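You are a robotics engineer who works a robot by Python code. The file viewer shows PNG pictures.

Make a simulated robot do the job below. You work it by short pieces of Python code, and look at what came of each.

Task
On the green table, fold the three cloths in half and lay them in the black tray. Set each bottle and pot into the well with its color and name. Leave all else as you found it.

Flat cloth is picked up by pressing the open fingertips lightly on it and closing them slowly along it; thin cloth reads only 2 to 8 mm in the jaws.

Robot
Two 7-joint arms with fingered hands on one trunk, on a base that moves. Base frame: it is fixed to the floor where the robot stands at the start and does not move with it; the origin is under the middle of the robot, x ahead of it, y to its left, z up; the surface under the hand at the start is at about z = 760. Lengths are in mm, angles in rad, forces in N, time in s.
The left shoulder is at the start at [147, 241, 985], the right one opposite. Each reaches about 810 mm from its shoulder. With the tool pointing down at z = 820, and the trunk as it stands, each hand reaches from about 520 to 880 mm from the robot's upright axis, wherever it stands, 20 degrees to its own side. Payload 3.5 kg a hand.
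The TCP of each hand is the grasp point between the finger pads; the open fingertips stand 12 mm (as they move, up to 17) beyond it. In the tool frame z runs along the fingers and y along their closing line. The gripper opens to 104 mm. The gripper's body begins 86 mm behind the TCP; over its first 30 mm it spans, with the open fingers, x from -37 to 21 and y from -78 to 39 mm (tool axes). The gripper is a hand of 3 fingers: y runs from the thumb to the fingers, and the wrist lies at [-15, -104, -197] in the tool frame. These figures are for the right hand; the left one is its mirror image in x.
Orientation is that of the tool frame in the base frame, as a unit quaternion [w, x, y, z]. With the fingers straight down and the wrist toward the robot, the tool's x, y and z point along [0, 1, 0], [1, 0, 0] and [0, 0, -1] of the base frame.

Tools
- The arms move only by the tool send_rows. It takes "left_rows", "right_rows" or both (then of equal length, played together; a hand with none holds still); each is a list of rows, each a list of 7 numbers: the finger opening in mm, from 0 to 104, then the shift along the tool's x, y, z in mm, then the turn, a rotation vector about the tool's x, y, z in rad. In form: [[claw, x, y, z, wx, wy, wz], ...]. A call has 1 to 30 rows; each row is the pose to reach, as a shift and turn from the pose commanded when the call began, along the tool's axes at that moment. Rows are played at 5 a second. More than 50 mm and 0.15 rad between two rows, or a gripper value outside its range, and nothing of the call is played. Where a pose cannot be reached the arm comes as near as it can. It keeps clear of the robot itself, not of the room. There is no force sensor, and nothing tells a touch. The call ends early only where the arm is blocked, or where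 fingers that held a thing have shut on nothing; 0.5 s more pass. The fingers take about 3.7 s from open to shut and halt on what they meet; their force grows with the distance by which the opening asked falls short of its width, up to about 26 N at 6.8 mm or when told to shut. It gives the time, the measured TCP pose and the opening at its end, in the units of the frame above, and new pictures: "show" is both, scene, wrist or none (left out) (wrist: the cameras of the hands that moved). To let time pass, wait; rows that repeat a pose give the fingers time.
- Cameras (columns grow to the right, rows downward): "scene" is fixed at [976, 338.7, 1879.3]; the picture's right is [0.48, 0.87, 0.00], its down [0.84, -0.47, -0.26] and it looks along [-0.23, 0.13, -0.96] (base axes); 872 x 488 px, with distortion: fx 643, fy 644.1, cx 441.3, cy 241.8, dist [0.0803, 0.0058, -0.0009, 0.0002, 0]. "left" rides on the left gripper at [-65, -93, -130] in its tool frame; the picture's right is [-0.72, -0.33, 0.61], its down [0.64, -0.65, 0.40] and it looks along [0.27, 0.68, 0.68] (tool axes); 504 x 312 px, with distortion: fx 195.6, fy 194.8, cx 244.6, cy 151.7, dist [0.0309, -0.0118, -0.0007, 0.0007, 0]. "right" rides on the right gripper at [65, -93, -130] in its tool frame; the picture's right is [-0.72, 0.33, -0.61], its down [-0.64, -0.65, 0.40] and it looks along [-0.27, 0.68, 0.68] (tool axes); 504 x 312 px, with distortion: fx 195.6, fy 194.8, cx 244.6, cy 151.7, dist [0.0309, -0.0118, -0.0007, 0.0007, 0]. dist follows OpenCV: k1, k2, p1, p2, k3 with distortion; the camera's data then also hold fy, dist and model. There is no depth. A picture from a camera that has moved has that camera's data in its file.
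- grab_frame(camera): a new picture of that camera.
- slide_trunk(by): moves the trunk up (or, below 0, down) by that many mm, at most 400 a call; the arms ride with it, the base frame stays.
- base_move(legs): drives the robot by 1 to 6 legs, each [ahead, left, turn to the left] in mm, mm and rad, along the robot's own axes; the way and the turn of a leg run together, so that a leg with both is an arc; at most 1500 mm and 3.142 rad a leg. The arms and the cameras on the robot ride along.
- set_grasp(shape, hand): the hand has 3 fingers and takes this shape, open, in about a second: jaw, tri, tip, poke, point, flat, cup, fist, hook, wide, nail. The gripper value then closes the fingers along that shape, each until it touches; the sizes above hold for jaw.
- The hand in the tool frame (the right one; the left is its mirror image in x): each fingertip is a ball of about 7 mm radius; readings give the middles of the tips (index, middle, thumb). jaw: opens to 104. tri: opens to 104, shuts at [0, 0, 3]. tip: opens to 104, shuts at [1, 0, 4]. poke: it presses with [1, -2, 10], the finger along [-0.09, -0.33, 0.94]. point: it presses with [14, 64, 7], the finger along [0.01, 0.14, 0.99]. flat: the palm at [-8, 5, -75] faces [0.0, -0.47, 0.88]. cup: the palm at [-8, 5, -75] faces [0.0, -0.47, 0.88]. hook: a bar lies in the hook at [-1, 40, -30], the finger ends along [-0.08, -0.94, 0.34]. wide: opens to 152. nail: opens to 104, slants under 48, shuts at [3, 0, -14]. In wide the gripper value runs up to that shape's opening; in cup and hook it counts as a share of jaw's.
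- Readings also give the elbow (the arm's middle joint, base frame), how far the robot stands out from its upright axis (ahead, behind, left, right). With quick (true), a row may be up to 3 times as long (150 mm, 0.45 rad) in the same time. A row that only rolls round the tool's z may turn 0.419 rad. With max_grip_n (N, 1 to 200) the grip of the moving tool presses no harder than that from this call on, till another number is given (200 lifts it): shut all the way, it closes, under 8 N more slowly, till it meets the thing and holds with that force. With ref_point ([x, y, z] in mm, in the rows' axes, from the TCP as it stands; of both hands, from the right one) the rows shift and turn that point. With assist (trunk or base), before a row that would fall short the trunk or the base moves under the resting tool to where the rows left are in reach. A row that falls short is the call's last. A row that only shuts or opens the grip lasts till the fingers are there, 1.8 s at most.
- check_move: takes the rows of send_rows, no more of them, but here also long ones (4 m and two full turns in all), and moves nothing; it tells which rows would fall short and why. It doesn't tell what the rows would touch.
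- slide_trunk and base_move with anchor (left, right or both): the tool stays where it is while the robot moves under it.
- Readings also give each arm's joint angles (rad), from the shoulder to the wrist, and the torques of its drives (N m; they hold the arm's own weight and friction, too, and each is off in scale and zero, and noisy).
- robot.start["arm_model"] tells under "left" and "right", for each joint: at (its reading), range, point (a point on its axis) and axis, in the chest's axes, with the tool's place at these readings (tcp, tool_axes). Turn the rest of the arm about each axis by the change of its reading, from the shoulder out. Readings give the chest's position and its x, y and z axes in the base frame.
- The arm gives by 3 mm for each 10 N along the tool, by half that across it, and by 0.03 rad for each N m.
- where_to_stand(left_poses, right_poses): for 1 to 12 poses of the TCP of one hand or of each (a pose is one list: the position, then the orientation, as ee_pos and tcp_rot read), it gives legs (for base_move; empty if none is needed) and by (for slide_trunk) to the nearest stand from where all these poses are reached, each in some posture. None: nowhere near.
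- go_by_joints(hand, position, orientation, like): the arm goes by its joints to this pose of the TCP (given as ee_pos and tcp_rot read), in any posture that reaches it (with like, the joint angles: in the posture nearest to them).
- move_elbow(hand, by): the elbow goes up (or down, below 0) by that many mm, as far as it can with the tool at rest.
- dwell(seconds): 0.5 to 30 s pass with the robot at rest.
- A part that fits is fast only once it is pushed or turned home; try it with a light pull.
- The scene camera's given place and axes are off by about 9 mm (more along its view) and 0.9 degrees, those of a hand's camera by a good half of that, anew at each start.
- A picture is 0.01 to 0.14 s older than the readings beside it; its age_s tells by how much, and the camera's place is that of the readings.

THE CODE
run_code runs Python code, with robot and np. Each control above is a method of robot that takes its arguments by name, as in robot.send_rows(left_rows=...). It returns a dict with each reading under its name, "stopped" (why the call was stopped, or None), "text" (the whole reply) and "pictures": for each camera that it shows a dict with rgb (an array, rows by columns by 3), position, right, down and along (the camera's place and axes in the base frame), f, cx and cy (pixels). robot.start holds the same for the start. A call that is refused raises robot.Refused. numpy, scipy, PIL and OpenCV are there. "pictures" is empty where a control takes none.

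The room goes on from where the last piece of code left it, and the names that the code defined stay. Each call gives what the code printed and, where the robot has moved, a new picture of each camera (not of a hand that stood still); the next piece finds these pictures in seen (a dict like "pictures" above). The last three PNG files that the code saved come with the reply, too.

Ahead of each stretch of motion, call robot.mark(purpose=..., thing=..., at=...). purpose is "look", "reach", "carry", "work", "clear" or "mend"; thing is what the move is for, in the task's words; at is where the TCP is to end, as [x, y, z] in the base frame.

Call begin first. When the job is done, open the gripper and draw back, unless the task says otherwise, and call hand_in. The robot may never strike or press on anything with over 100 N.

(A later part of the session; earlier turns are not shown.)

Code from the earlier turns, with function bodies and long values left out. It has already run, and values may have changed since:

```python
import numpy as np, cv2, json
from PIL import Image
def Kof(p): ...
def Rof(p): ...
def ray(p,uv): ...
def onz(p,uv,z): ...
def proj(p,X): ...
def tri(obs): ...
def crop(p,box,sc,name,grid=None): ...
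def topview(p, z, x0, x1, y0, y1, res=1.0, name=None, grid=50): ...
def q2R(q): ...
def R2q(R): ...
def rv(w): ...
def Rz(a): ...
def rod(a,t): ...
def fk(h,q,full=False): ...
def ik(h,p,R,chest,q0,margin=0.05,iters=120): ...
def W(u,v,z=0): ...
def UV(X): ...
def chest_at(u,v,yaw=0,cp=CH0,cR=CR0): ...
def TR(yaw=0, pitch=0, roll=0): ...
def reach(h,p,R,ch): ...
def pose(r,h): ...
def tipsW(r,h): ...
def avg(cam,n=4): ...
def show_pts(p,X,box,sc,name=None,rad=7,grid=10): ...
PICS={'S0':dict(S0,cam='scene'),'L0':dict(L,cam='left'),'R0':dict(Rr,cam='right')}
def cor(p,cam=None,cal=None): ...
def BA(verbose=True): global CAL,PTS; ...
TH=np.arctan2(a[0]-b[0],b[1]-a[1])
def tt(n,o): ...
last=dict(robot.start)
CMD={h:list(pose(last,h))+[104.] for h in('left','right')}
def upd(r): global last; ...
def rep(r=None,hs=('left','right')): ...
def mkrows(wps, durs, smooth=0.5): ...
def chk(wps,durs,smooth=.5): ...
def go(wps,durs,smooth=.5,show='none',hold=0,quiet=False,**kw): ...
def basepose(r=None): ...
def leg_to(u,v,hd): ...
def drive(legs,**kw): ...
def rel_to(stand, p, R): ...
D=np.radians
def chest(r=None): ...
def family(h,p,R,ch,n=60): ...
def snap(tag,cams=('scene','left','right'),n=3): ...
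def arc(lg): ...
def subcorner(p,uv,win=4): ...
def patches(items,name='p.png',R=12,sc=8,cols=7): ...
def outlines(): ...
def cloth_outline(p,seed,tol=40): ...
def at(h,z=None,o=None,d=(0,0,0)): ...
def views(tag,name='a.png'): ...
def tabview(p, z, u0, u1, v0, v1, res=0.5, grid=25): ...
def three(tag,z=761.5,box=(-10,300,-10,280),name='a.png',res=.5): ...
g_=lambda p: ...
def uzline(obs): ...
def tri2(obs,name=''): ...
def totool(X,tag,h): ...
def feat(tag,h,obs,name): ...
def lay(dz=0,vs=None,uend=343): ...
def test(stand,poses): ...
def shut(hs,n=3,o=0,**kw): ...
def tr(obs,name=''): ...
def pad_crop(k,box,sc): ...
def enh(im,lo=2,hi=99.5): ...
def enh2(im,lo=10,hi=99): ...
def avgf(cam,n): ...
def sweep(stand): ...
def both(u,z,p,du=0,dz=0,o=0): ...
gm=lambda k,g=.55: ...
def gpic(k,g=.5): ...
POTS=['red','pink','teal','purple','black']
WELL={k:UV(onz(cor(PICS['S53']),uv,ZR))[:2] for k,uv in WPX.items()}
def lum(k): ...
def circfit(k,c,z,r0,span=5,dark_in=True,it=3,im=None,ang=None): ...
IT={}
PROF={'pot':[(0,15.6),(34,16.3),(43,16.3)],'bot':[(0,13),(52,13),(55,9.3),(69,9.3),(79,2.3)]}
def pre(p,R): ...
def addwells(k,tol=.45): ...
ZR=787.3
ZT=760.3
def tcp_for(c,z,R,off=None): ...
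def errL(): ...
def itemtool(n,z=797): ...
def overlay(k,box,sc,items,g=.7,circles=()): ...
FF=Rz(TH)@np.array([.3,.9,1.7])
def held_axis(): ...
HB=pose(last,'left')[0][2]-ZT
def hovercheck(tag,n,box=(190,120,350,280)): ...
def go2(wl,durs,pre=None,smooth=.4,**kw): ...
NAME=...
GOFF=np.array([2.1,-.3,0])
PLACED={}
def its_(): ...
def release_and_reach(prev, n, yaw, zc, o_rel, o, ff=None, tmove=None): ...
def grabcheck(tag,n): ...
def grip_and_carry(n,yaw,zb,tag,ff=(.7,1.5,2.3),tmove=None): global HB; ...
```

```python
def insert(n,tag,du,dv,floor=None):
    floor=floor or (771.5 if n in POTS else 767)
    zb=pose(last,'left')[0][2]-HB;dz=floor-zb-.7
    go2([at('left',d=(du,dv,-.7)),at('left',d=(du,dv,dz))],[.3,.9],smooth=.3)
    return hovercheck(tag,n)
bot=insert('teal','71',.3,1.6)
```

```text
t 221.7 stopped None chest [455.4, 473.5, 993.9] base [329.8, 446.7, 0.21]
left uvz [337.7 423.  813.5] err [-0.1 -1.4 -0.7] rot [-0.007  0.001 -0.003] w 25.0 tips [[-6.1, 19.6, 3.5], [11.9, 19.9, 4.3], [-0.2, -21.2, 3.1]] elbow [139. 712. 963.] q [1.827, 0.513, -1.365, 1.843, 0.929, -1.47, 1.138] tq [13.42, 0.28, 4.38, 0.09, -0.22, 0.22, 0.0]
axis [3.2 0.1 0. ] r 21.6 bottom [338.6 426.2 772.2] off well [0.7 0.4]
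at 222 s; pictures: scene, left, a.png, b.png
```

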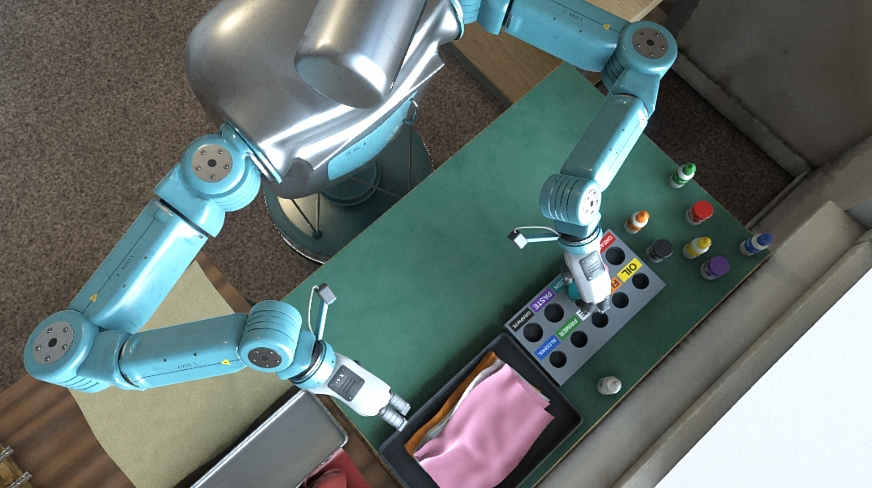

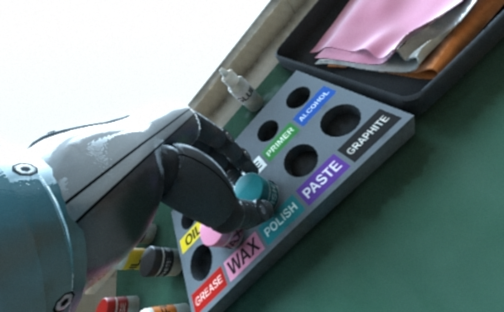

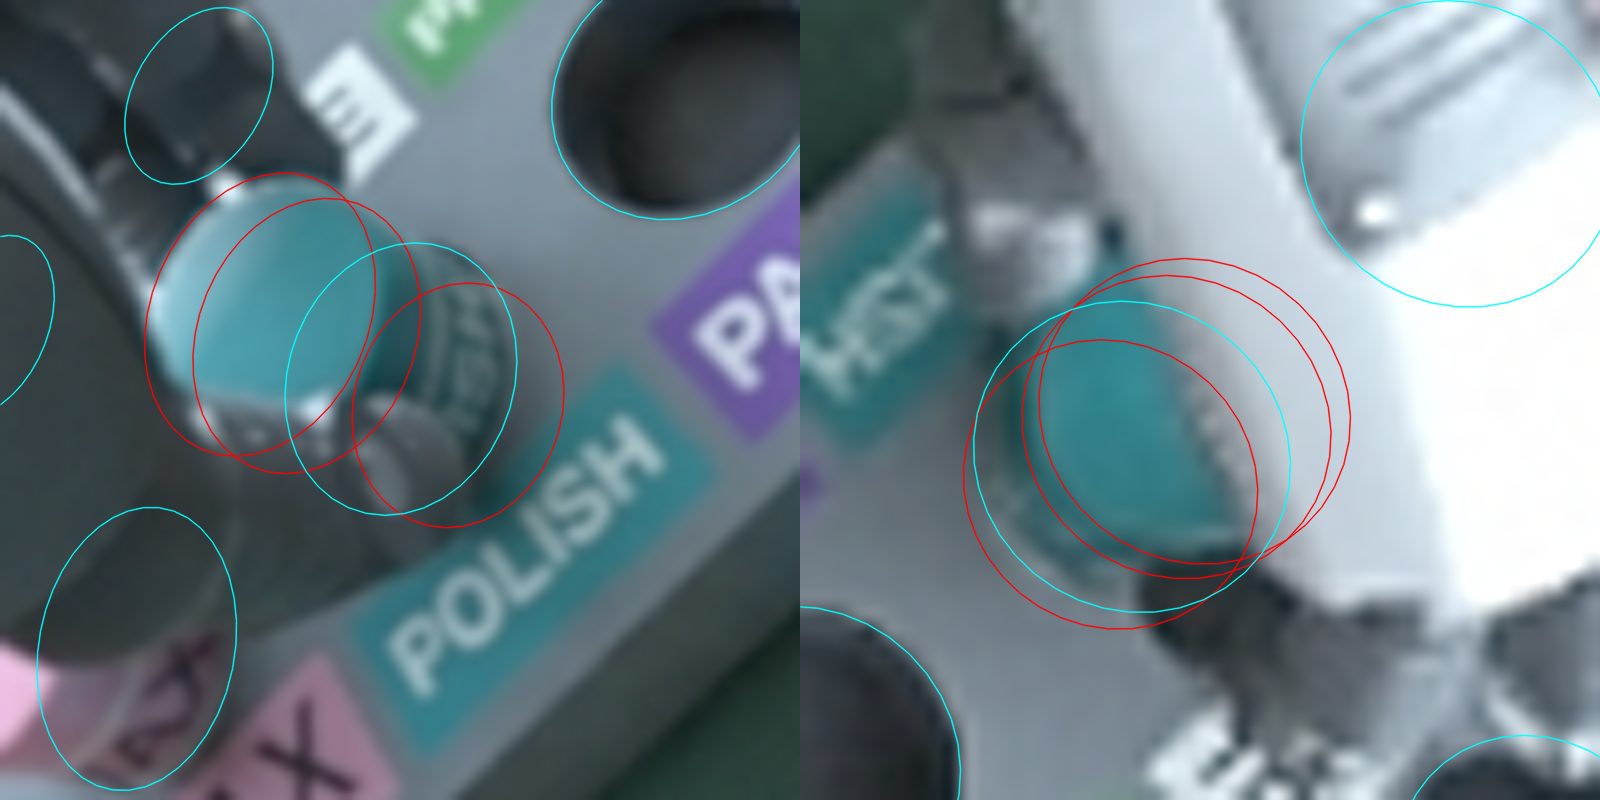

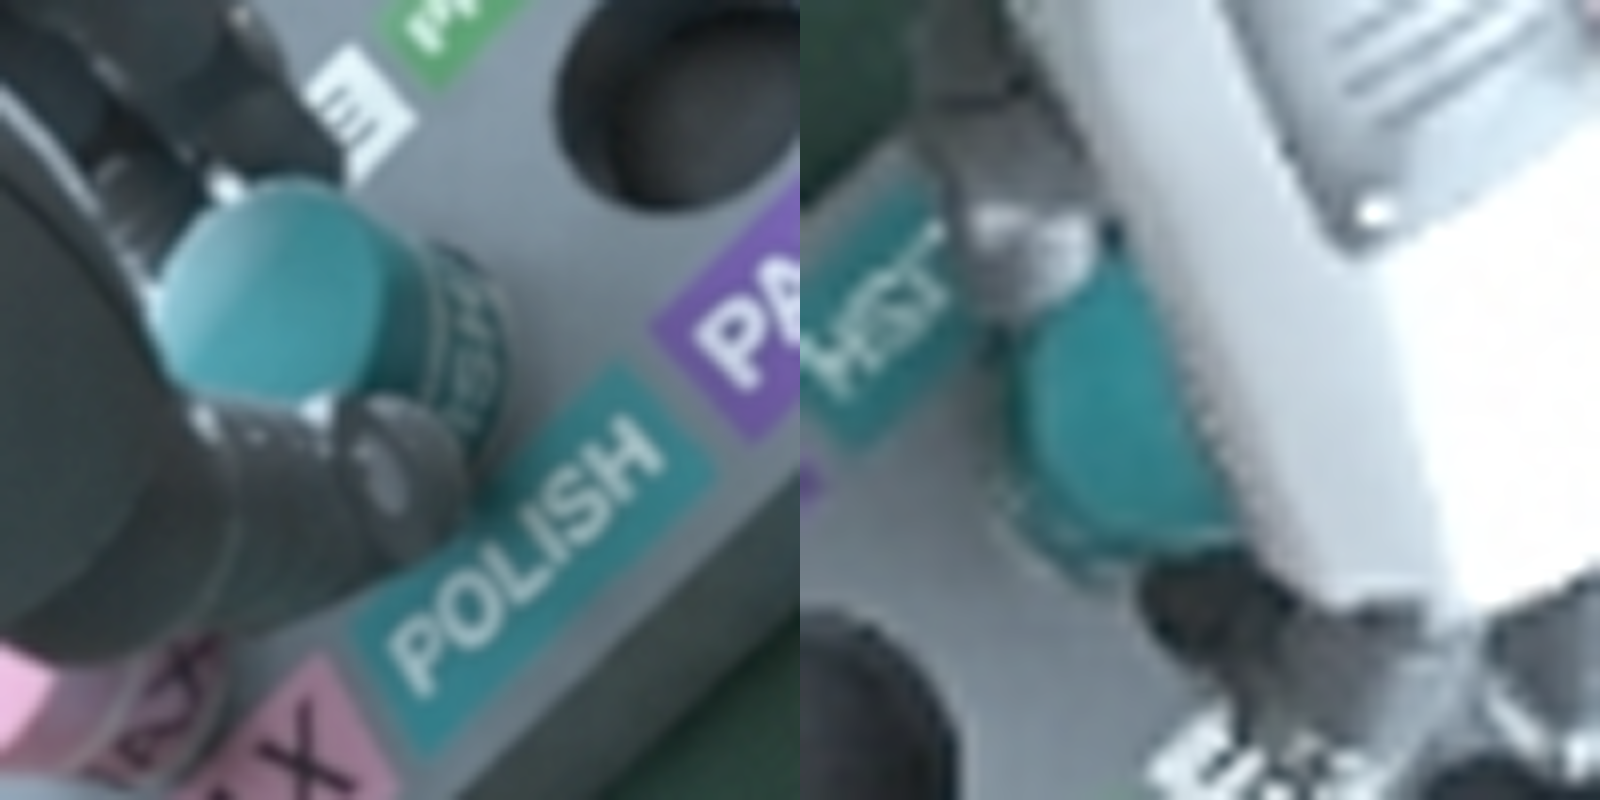

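```python
ims=[overlay('L69',(345,0,445,70),6,[('pot',WELL['pink'],z)],circles=[(WELL['pink'],ZR,17)]) for z in (771.5,767)]
ims2=[overlay('S69',(575,255,625,290),12,[('pot',WELL['pink'],z)],circles=[(WELL['pink'],ZR,17)]) for z in (771.5,767)]
Image.fromarray(np.vstack([np.hstack(ims),np.hstack(ims2)])).save('a.png')
Image.fromarray(overlay('L68',(275,45,415,185),7,[],g=.35,circles=[(WELL[n],z,17 if n in POTS else 14.5) for n in WELL for z in(ZR,771.5,765)])).save('b.png')
```

```text
at 222 s; pictures: a.png, b.png
```

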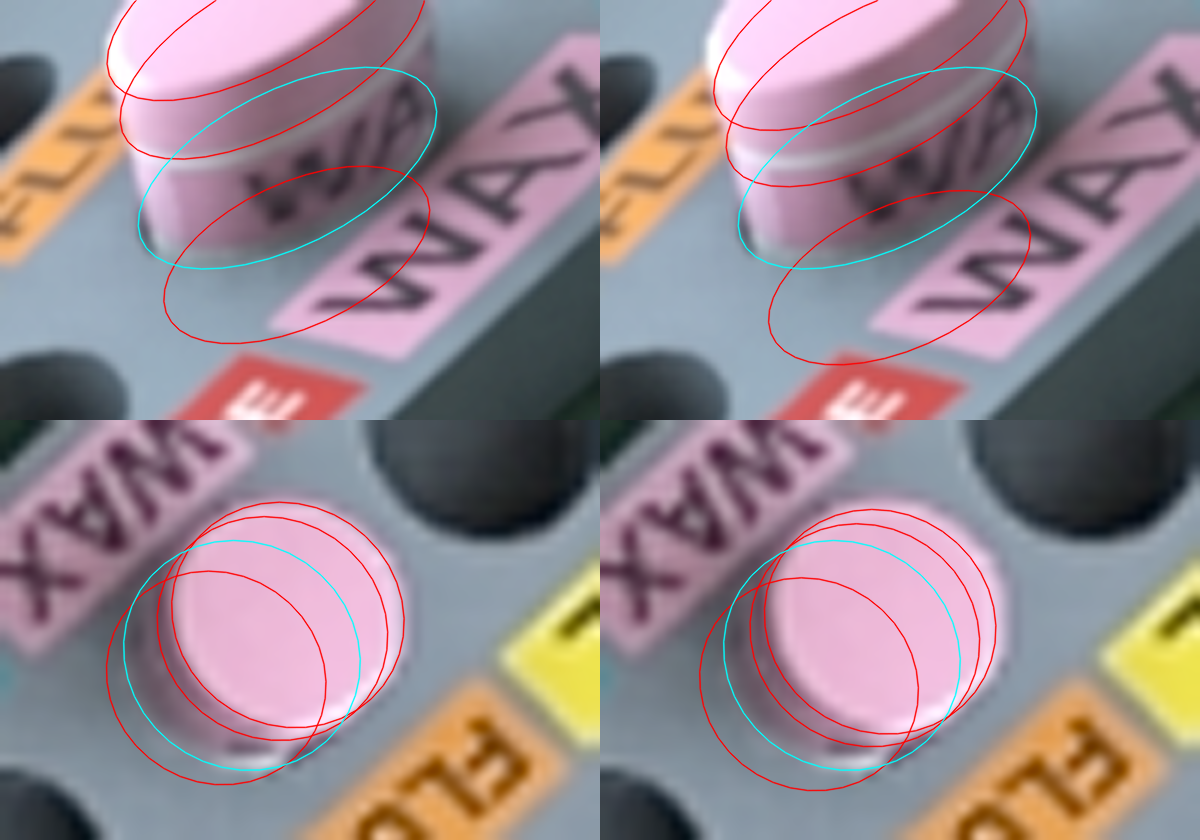

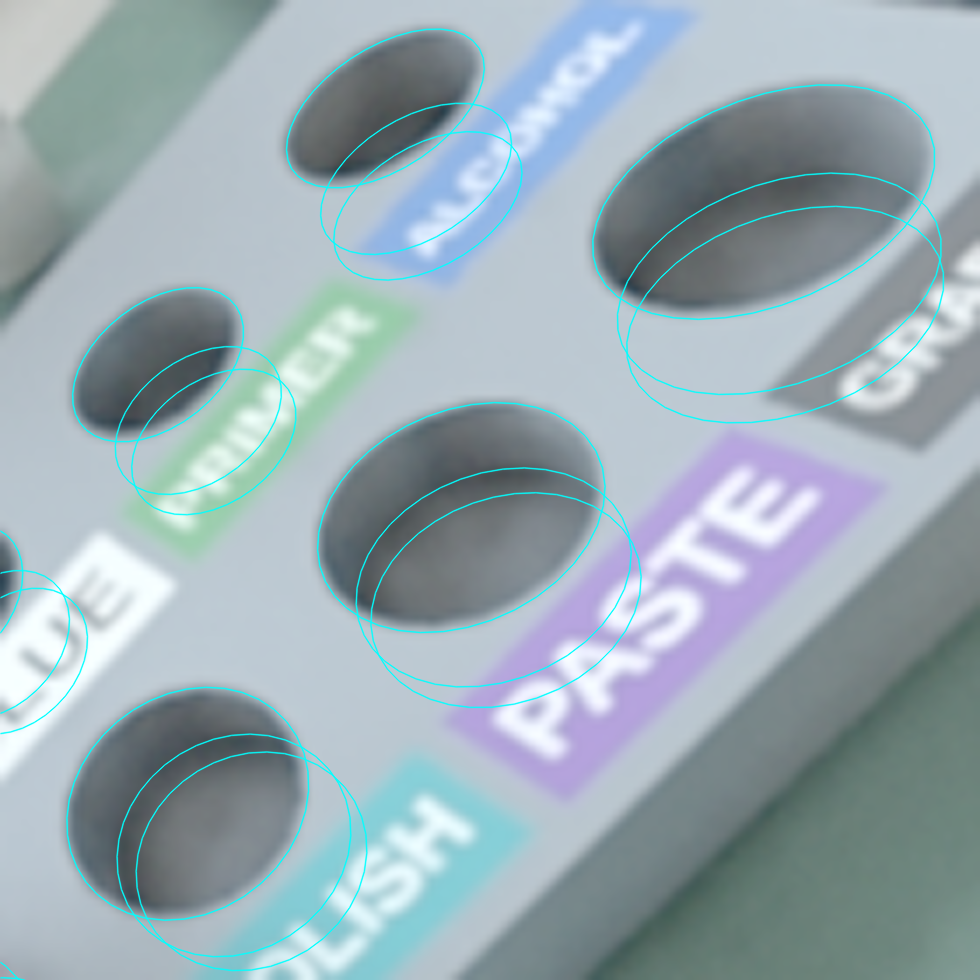

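```python
FF=Rz(TH)@np.array([.3,1.1,1.5])
r=release_and_reach('teal','red',4,868,42,45)
grabcheck('72','red')
Image.fromarray(np.hstack([overlay('L65',(275,215,335,285),10,[],g=.45,circles=[(WELL['yellow'],z,14.5) for z in(ZR,z2)]) for z2 in (771.5,768,765)])).save('b.png')
```

```text
t 226.8 stopped None chest [455.9, 473.6, 993.0] base [329.8, 446.7, 0.21]
left uvz [382.4 691.  801.6] err [-0.3 -1.  -1.2] rot [-0.004 -0.002  0.004] w 42.9 tips [[-5.3, 28.4, 4.3], [10.8, 29.0, 3.2], [-0.2, -29.6, 3.4]] elbow [ 35. 837. 962.] q [1.754, 1.051, -1.285, 1.691, 1.075, -1.21, 0.738] tq [12.55, 1.78, 5.25, 0.53, -0.27, 0.56, 0.11]
[ 2.  -0.4  4.6]
at 227 s; pictures: scene, left, a.png, b.png
```

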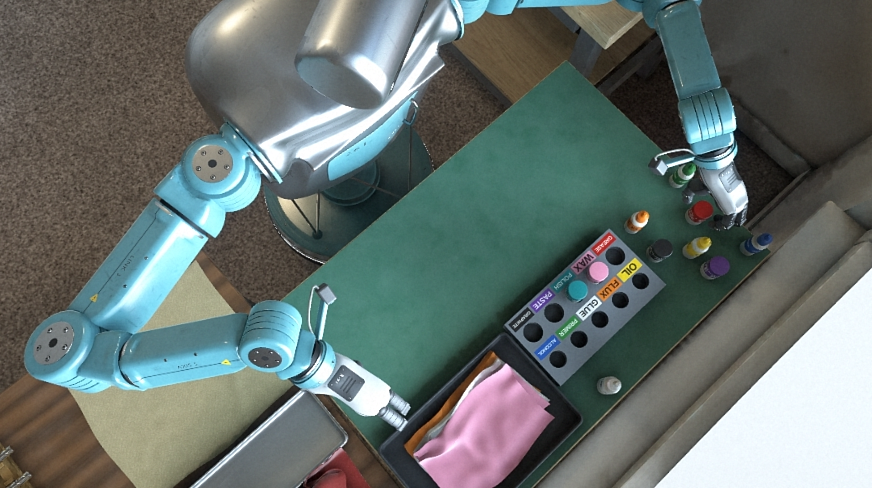

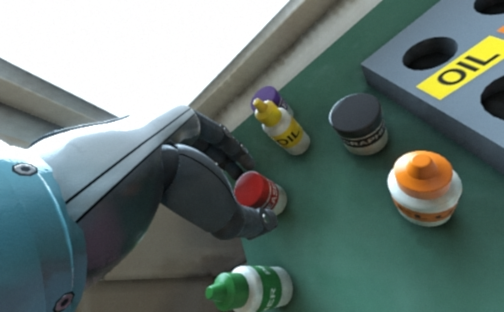

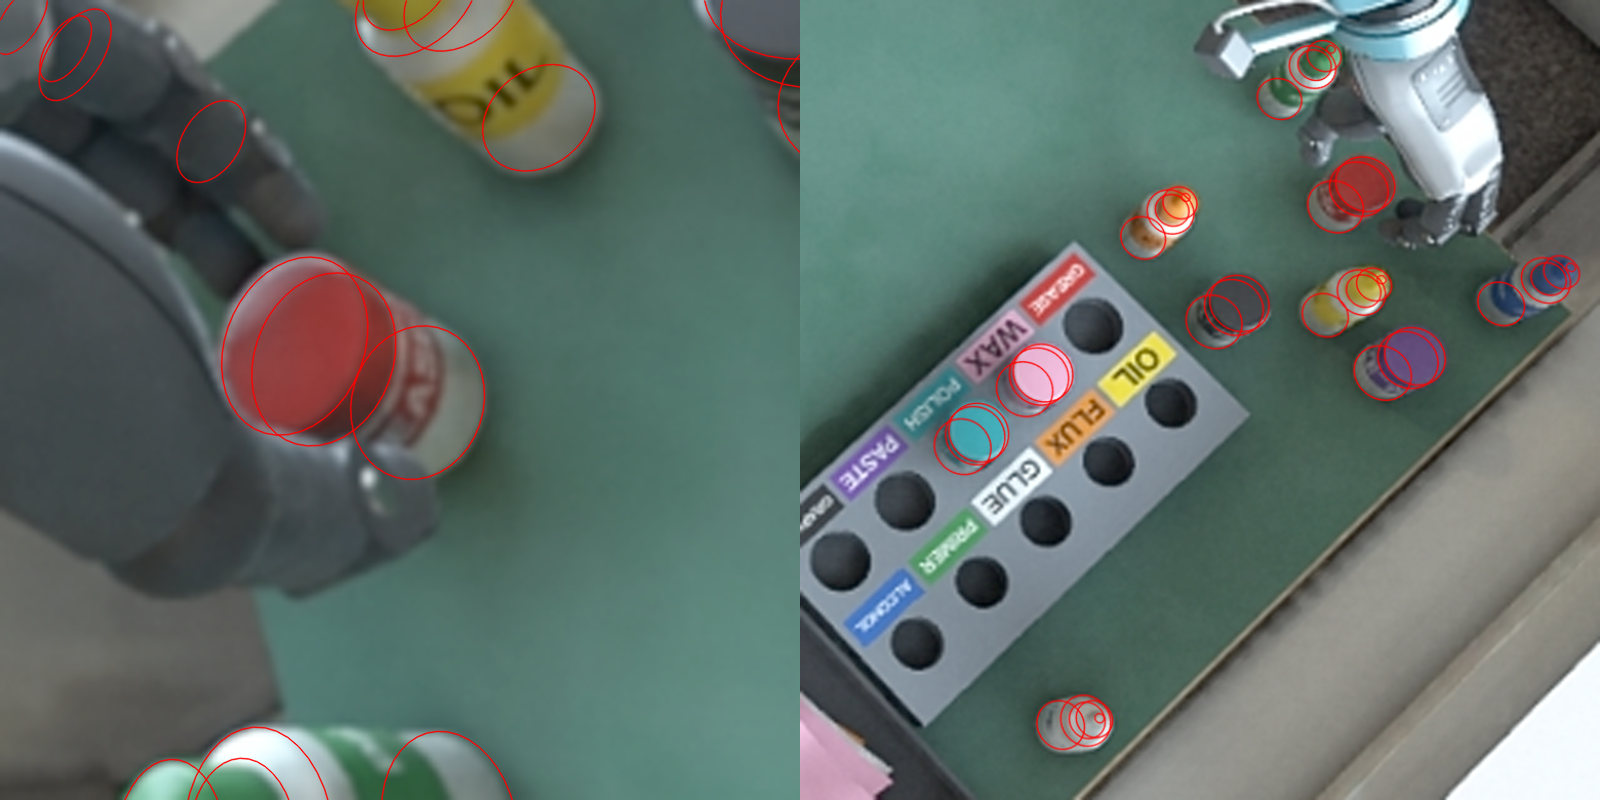

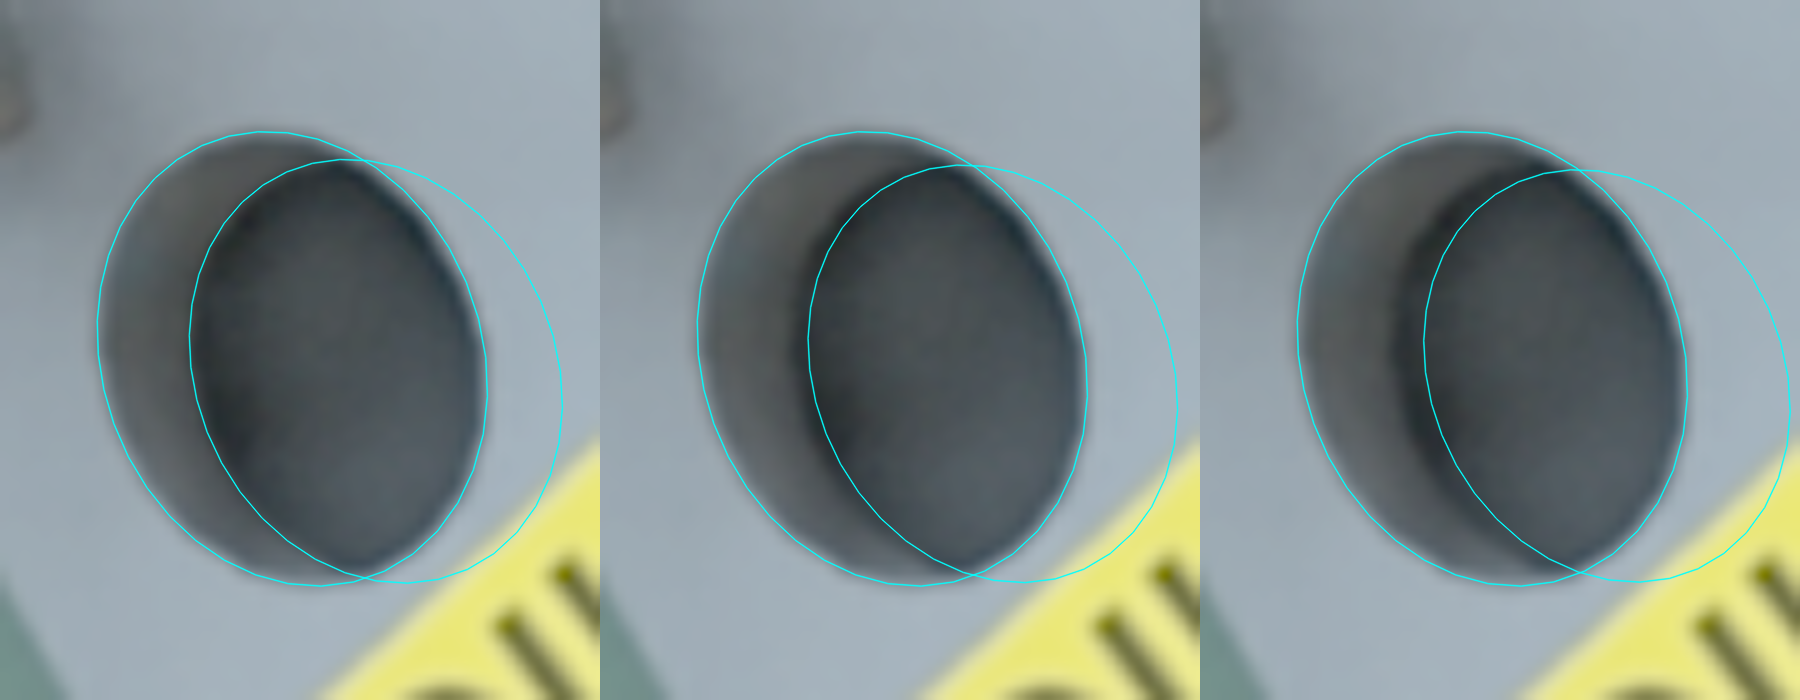

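```python
AX=np.array([2.1,-.7,0])
def held_axis():
    T=np.array(last['left_fingertips'])[:,:2]
    A=2*(T[1:]-T[0]);b_=(T[1:]**2).sum(1)-(T[0]**2).sum();c=np.linalg.solve(A,b_)
    return .7*AX+.3*np.r_[c,0],float(np.linalg.norm(T[0]-c))
def insert(n,tag,du,dv,floor=772):
    zb=pose(last,'left')[0][2]-HB;dz=floor-zb-1.2
    go2([at('left',d=(du,dv,-.7)),at('left',d=(du,dv,dz))],[.3,.9],smooth=.3)
    return hovercheck(tag,n)
bot=grip_and_carry('red',-6,856,'73')
```

```text
t 228.2 stopped None chest [455.9, 473.6, 993.0] base [329.8, 446.7, 0.21]
left uvz [382.3 690.9 801.5] err [-0.4 -1.1 -1.3] rot [-0.004 -0.002  0.004] w 27.0 tips [[-6.3, 21.0, 4.5], [11.0, 20.7, 4.3], [0.6, -20.4, 2.2]] elbow [ 35. 837. 962.] q [1.752, 1.051, -1.285, 1.691, 1.075, -1.21, 0.738] tq [13.25, 1.53, 5.57, 0.17, -0.21, 0.55, 0.04]
axis [ 2.1 -0.2  0. ] 21.6 HB 41.2
t 232.1 stopped None chest [455.7, 473.6, 993.6] base [329.8, 446.7, 0.21]
left uvz [338.3 524.1 831.2] err [-0.3 -1.1 -2.3] rot [0.003 0.003 0.001] w 26.0 tips [[-6.4, 20.1, 4.2], [11.0, 20.7, 4.3], [-0.4, -20.9, 2.3]] elbow [ 94. 784. 973.] q [1.847, 0.792, -1.319, 1.932, 1.031, -1.426, 1.011] tq [13.7, 0.91, 5.43, 0.27, -0.4, 0.43, 0.02]
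axis [ 2.4 -0.3  0. ] r 21.7 bottom [338.1 526.7 790. ] off well [0.2 0.9]
at 232 s; pictures: scene, left, a.png, b.png
```

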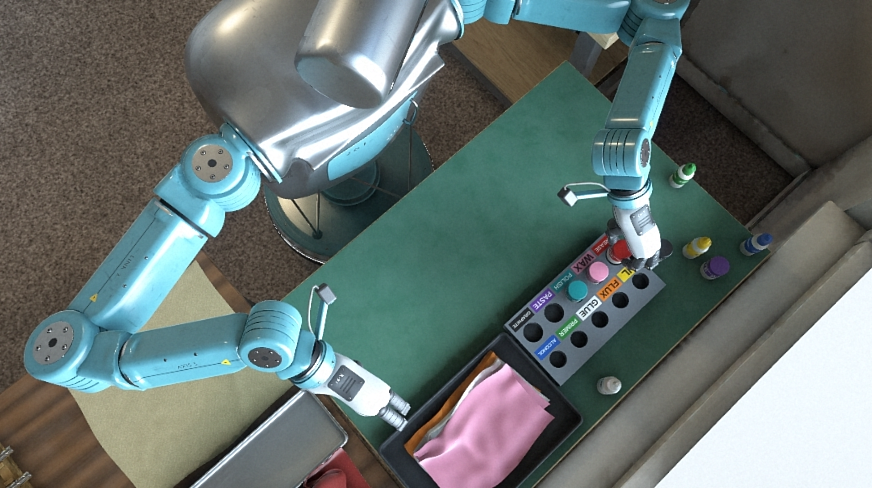

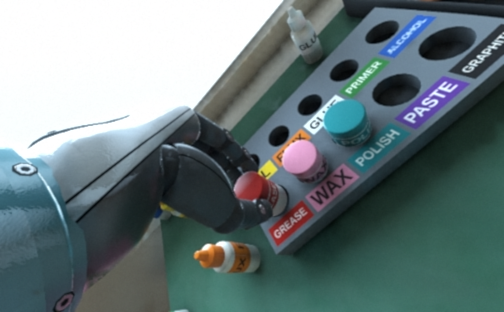

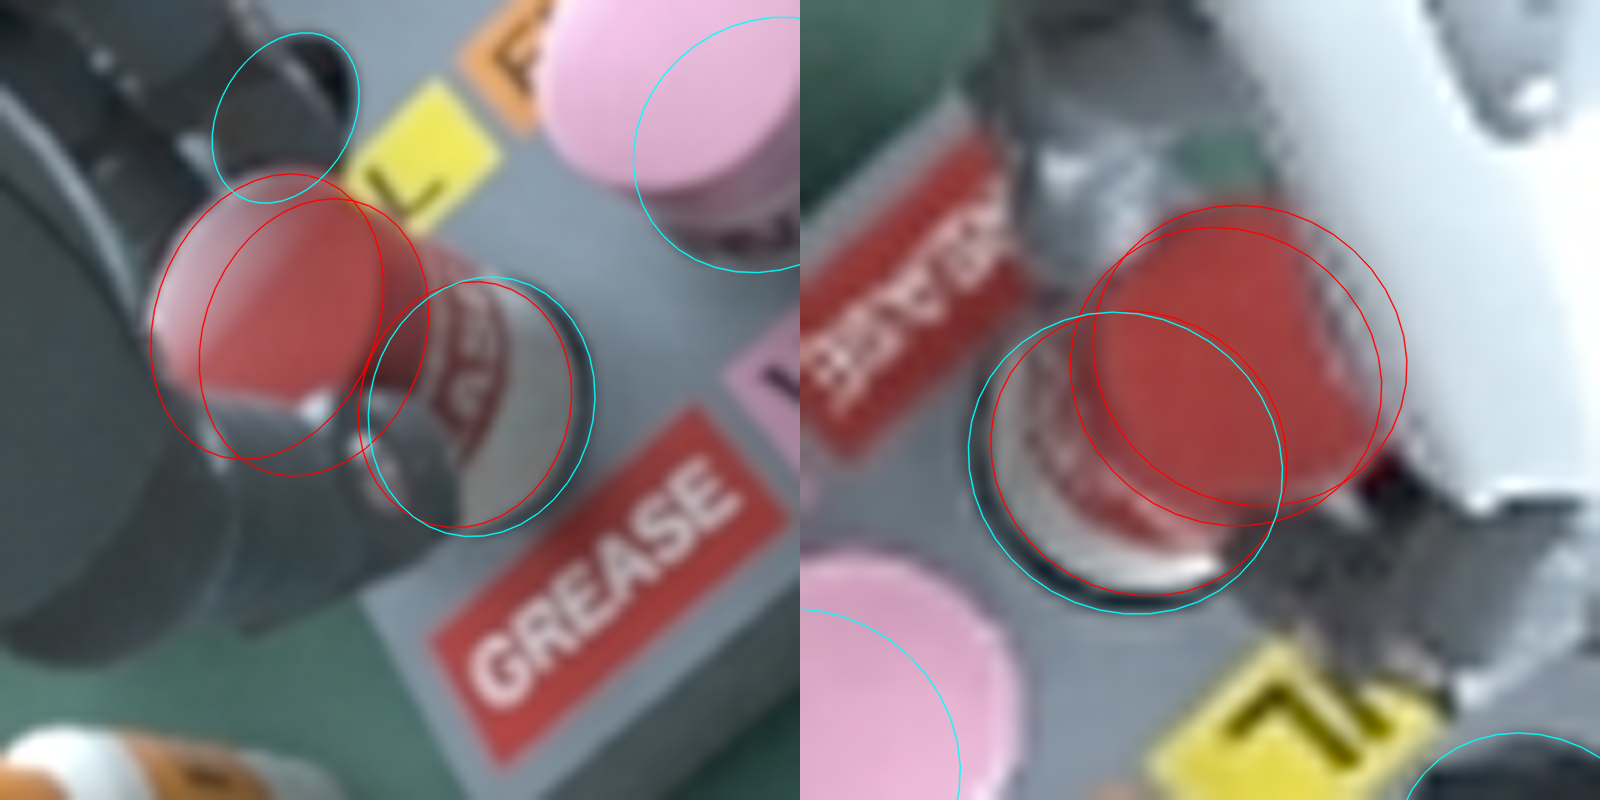

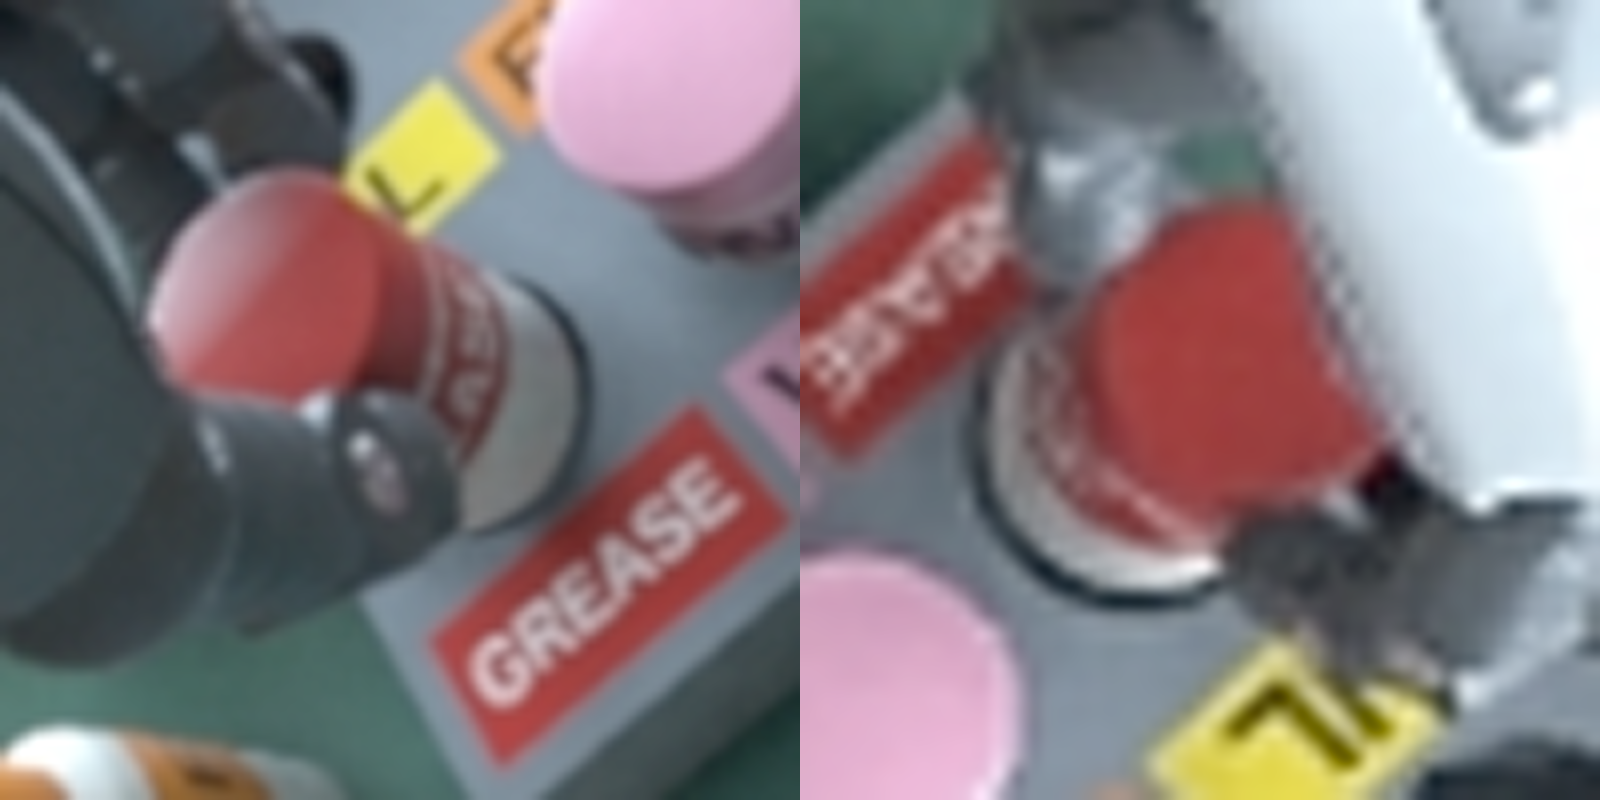

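```python
def slip(t0,t1):
    a=PICS['L'+t0]['rgb'].astype(np.float32);b=PICS['L'+t1]['rgb'].astype(np.float32)
    f=lambda im:np.ascontiguousarray(im/(im.sum(2,keepdims=True)+30))
    m=cv2.matchTemplate(f(b)[160:212,226:278],f(a)[170:202,236:268],cv2.TM_SQDIFF)
    y,x=np.unravel_index(m.argmin(),m.shape);return np.array([x-10,y-10])
print(slip('67','68'),slip('70','71'))
bot=insert('red','74',-.1,-.9);s=slip('73','74');print('slip',s)
Image.open('b.png').save('c.png')
if bot[2]<773.8 and np.abs(s).max()<=1:
    r=release_and_reach('red','orange',-5,868,42,40)
    PLACED['red']=772;grabcheck('75','orange')
```

```text
[-2  0] [0 0]
t 234.0 stopped None chest [455.4, 473.5, 993.7] base [329.8, 446.7, 0.21]
left uvz [338.1 523.3 813.1] err [-0.4 -1.1 -1.2] rot [-0.     0.003  0.001] w 27.3 tips [[-6.4, 20.1, 4.2], [11.0, 20.7, 4.3], [1.6, -22.0, 3.0]] elbow [ 93. 785. 964.] q [1.808, 0.796, -1.333, 1.941, 0.99, -1.398, 1.025] tq [12.44, 1.08, 4.68, 0.32, -0.31, 0.27, 0.08]
axis [ 2.4 -0.5  0. ] r 22.1 bottom [337.9 525.8 771.9] off well [-0. -0.]
slip [-1  1]
t 238.2 stopped None chest [456.0, 473.7, 992.9] base [329.8, 446.7, 0.21]
left uvz [320.5 594.  807.9] err [-0.3 -1.1 -2.1] rot [-0.002  0.004  0.002] w 40.3 tips [[-6.2, 26.8, 5.2], [11.3, 26.0, 4.5], [0.1, -28.5, 2.6]] elbow [ 42. 832. 963.] q [1.763, 1.023, -1.293, 2.03, 1.035, -1.325, 0.925] tq [11.73, 1.58, 5.43, 0.05, -0.34, 0.51, 0.09]
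[ 2.  -0.3 10.9]
at 238 s; pictures: scene, left, b.png, c.png, a.png
```

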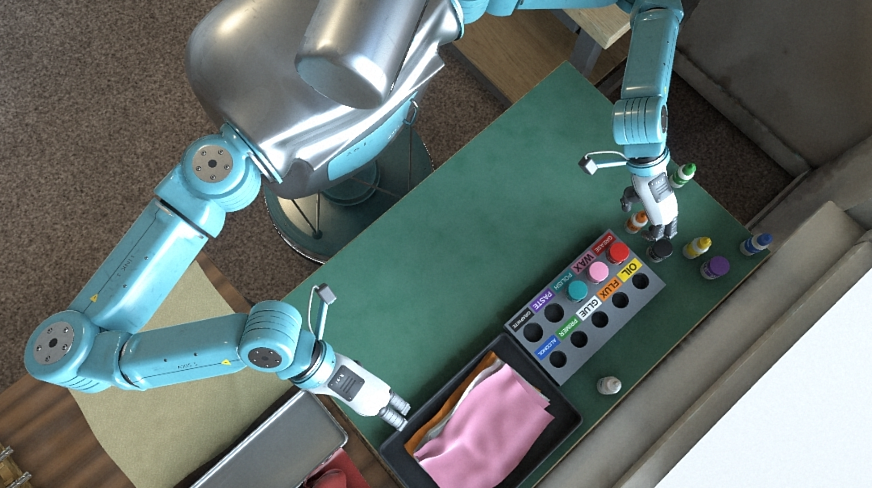

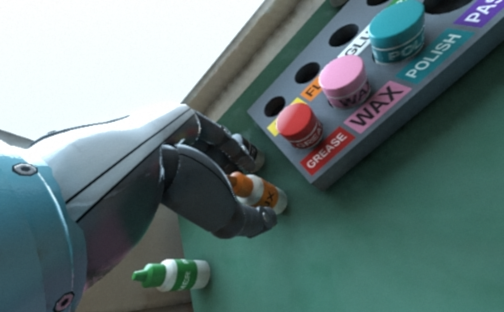

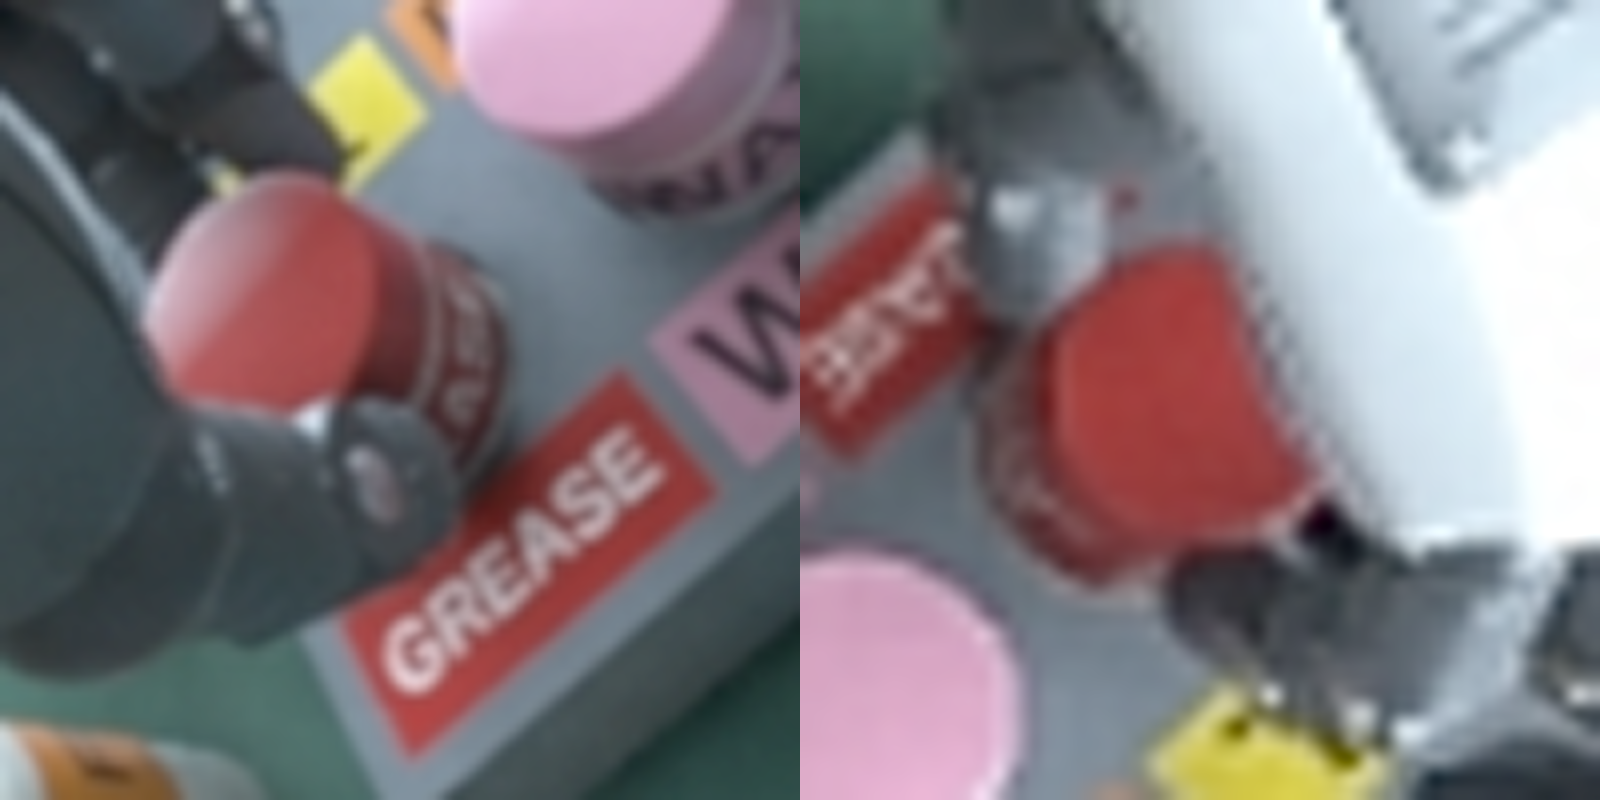

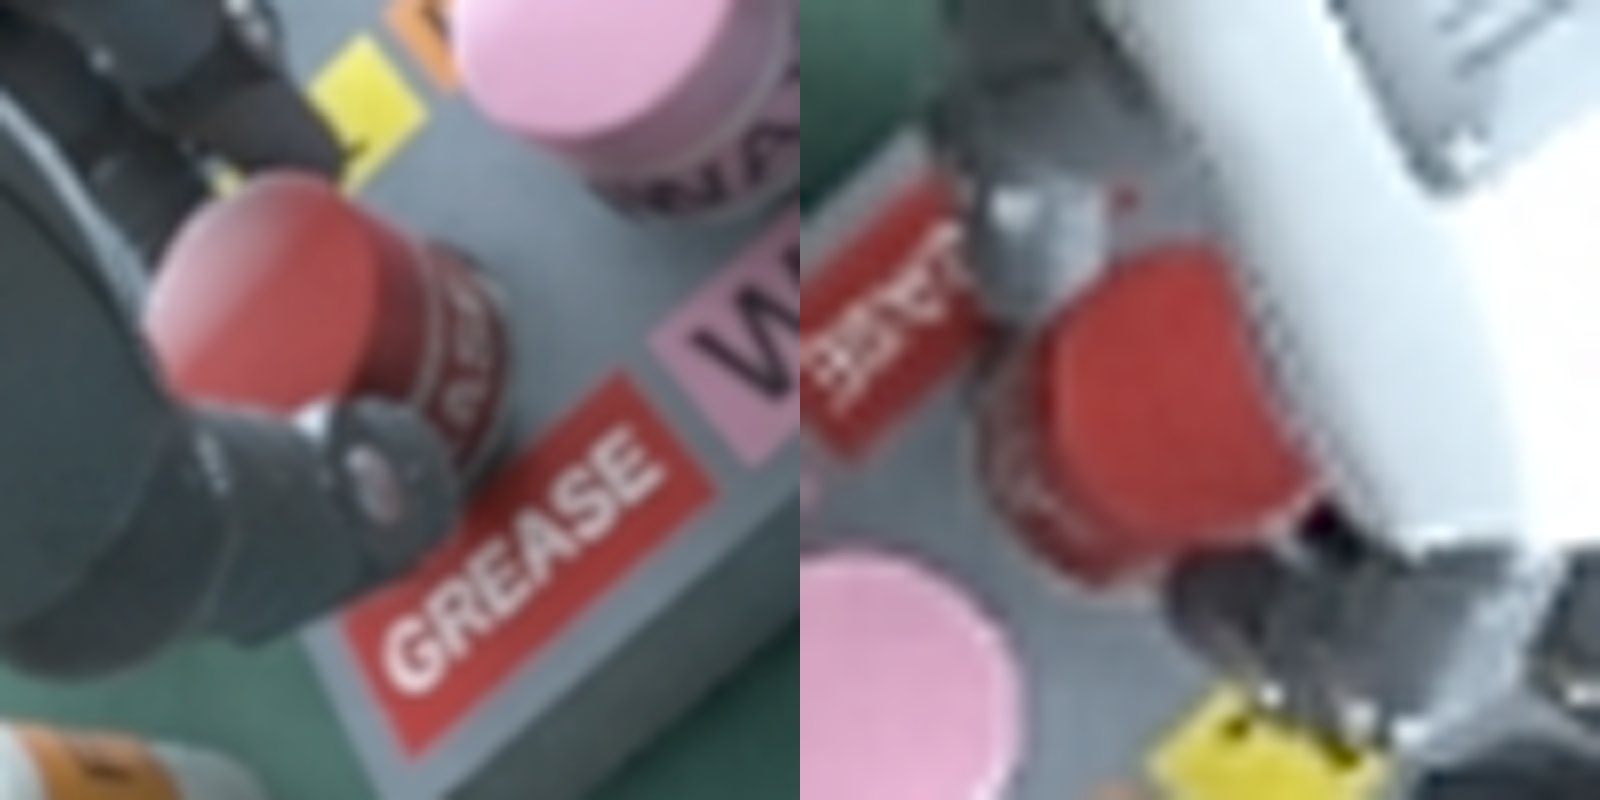

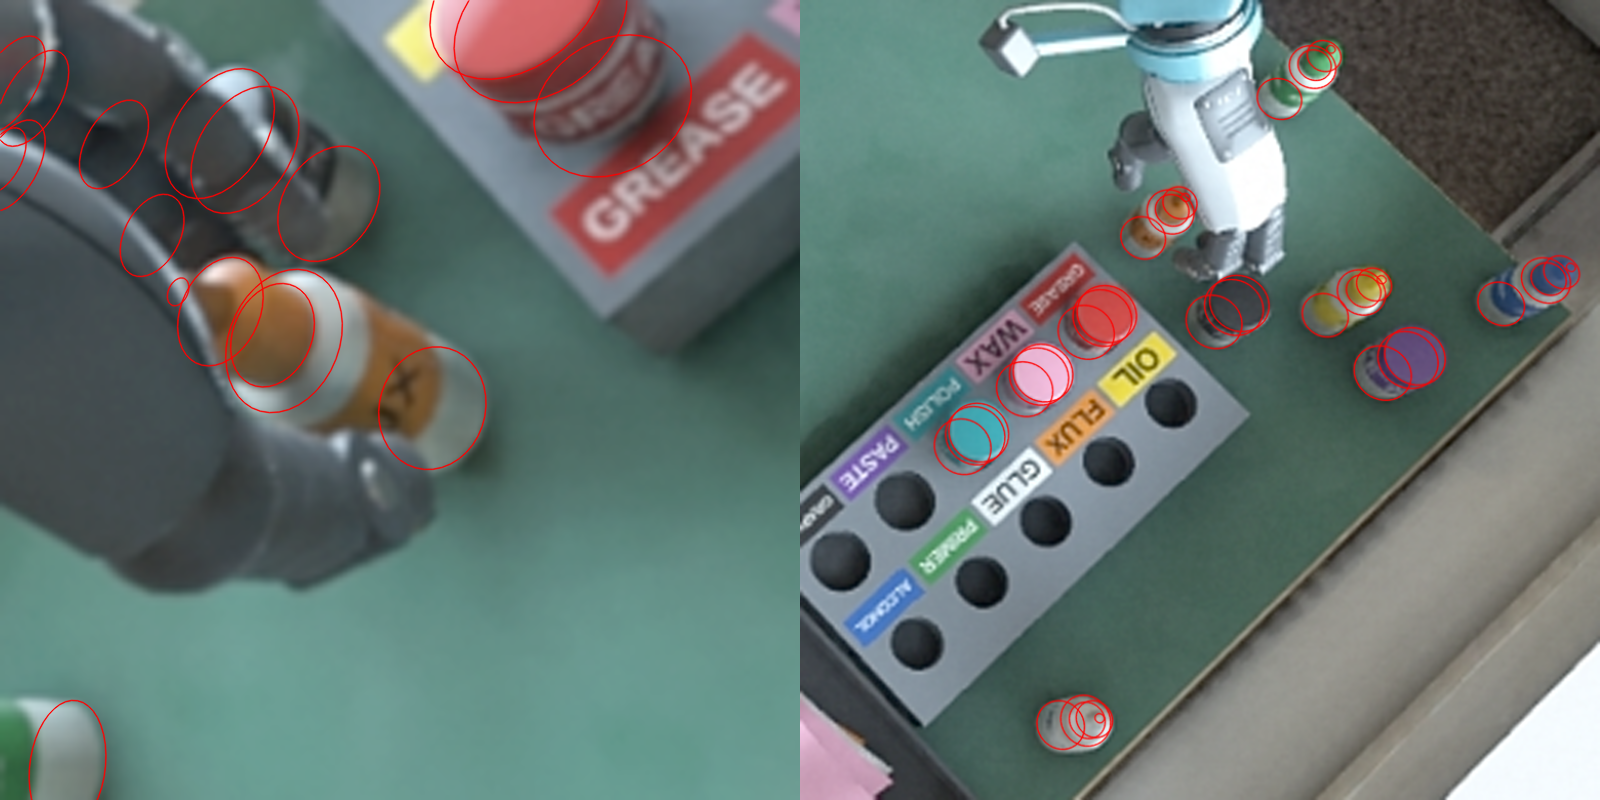

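```python
PROF['bot']=[(0,13.3),(52,13.3),(55,9.3),(69,9.3),(80,2.3)]
bot=grip_and_carry('orange',-7,830,'76',ff=(.6,1.1,2.3))
```

```text
t 239.9 stopped None chest [456.0, 473.7, 992.9] base [329.8, 446.7, 0.21]
left uvz [320.5 594.  807.9] err [-0.3 -1.1 -2.1] rot [-0.002  0.004  0.002] w 19.0 tips [[-5.8, 14.0, 4.0], [11.1, 15.4, 5.2], [-0.3, -18.9, 3.5]] elbow [ 42. 832. 963.] q [1.763, 1.023, -1.293, 2.028, 1.035, -1.325, 0.927] tq [12.19, 1.23, 5.32, -0.04, -0.3, 0.45, 0.07]
axis [ 2.7 -0.9  0. ] 18.1 HB 47.6
t 243.2 stopped None chest [455.4, 473.5, 994.1] base [329.8, 446.7, 0.21]
left uvz [399.1 473.2 837.8] err [ 0.  -1.  -2.1] rot [-0.003  0.003 -0.004] w 17.7 tips [[-5.8, 14.0, 4.0], [11.4, 14.9, 4.4], [-0.8, -20.1, 2.5]] elbow [135. 721. 978.] q [1.874, 0.545, -1.33, 1.604, 1.007, -1.386, 0.922] tq [15.88, 0.88, 5.42, 0.24, -0.29, 0.47, 0.08]
axis [ 2.6 -1.1  0. ] r 18.6 bottom [398.4 476.  790.2] off well [0.5 0.1]
at 243 s; pictures: scene, left, a.png, b.png
```

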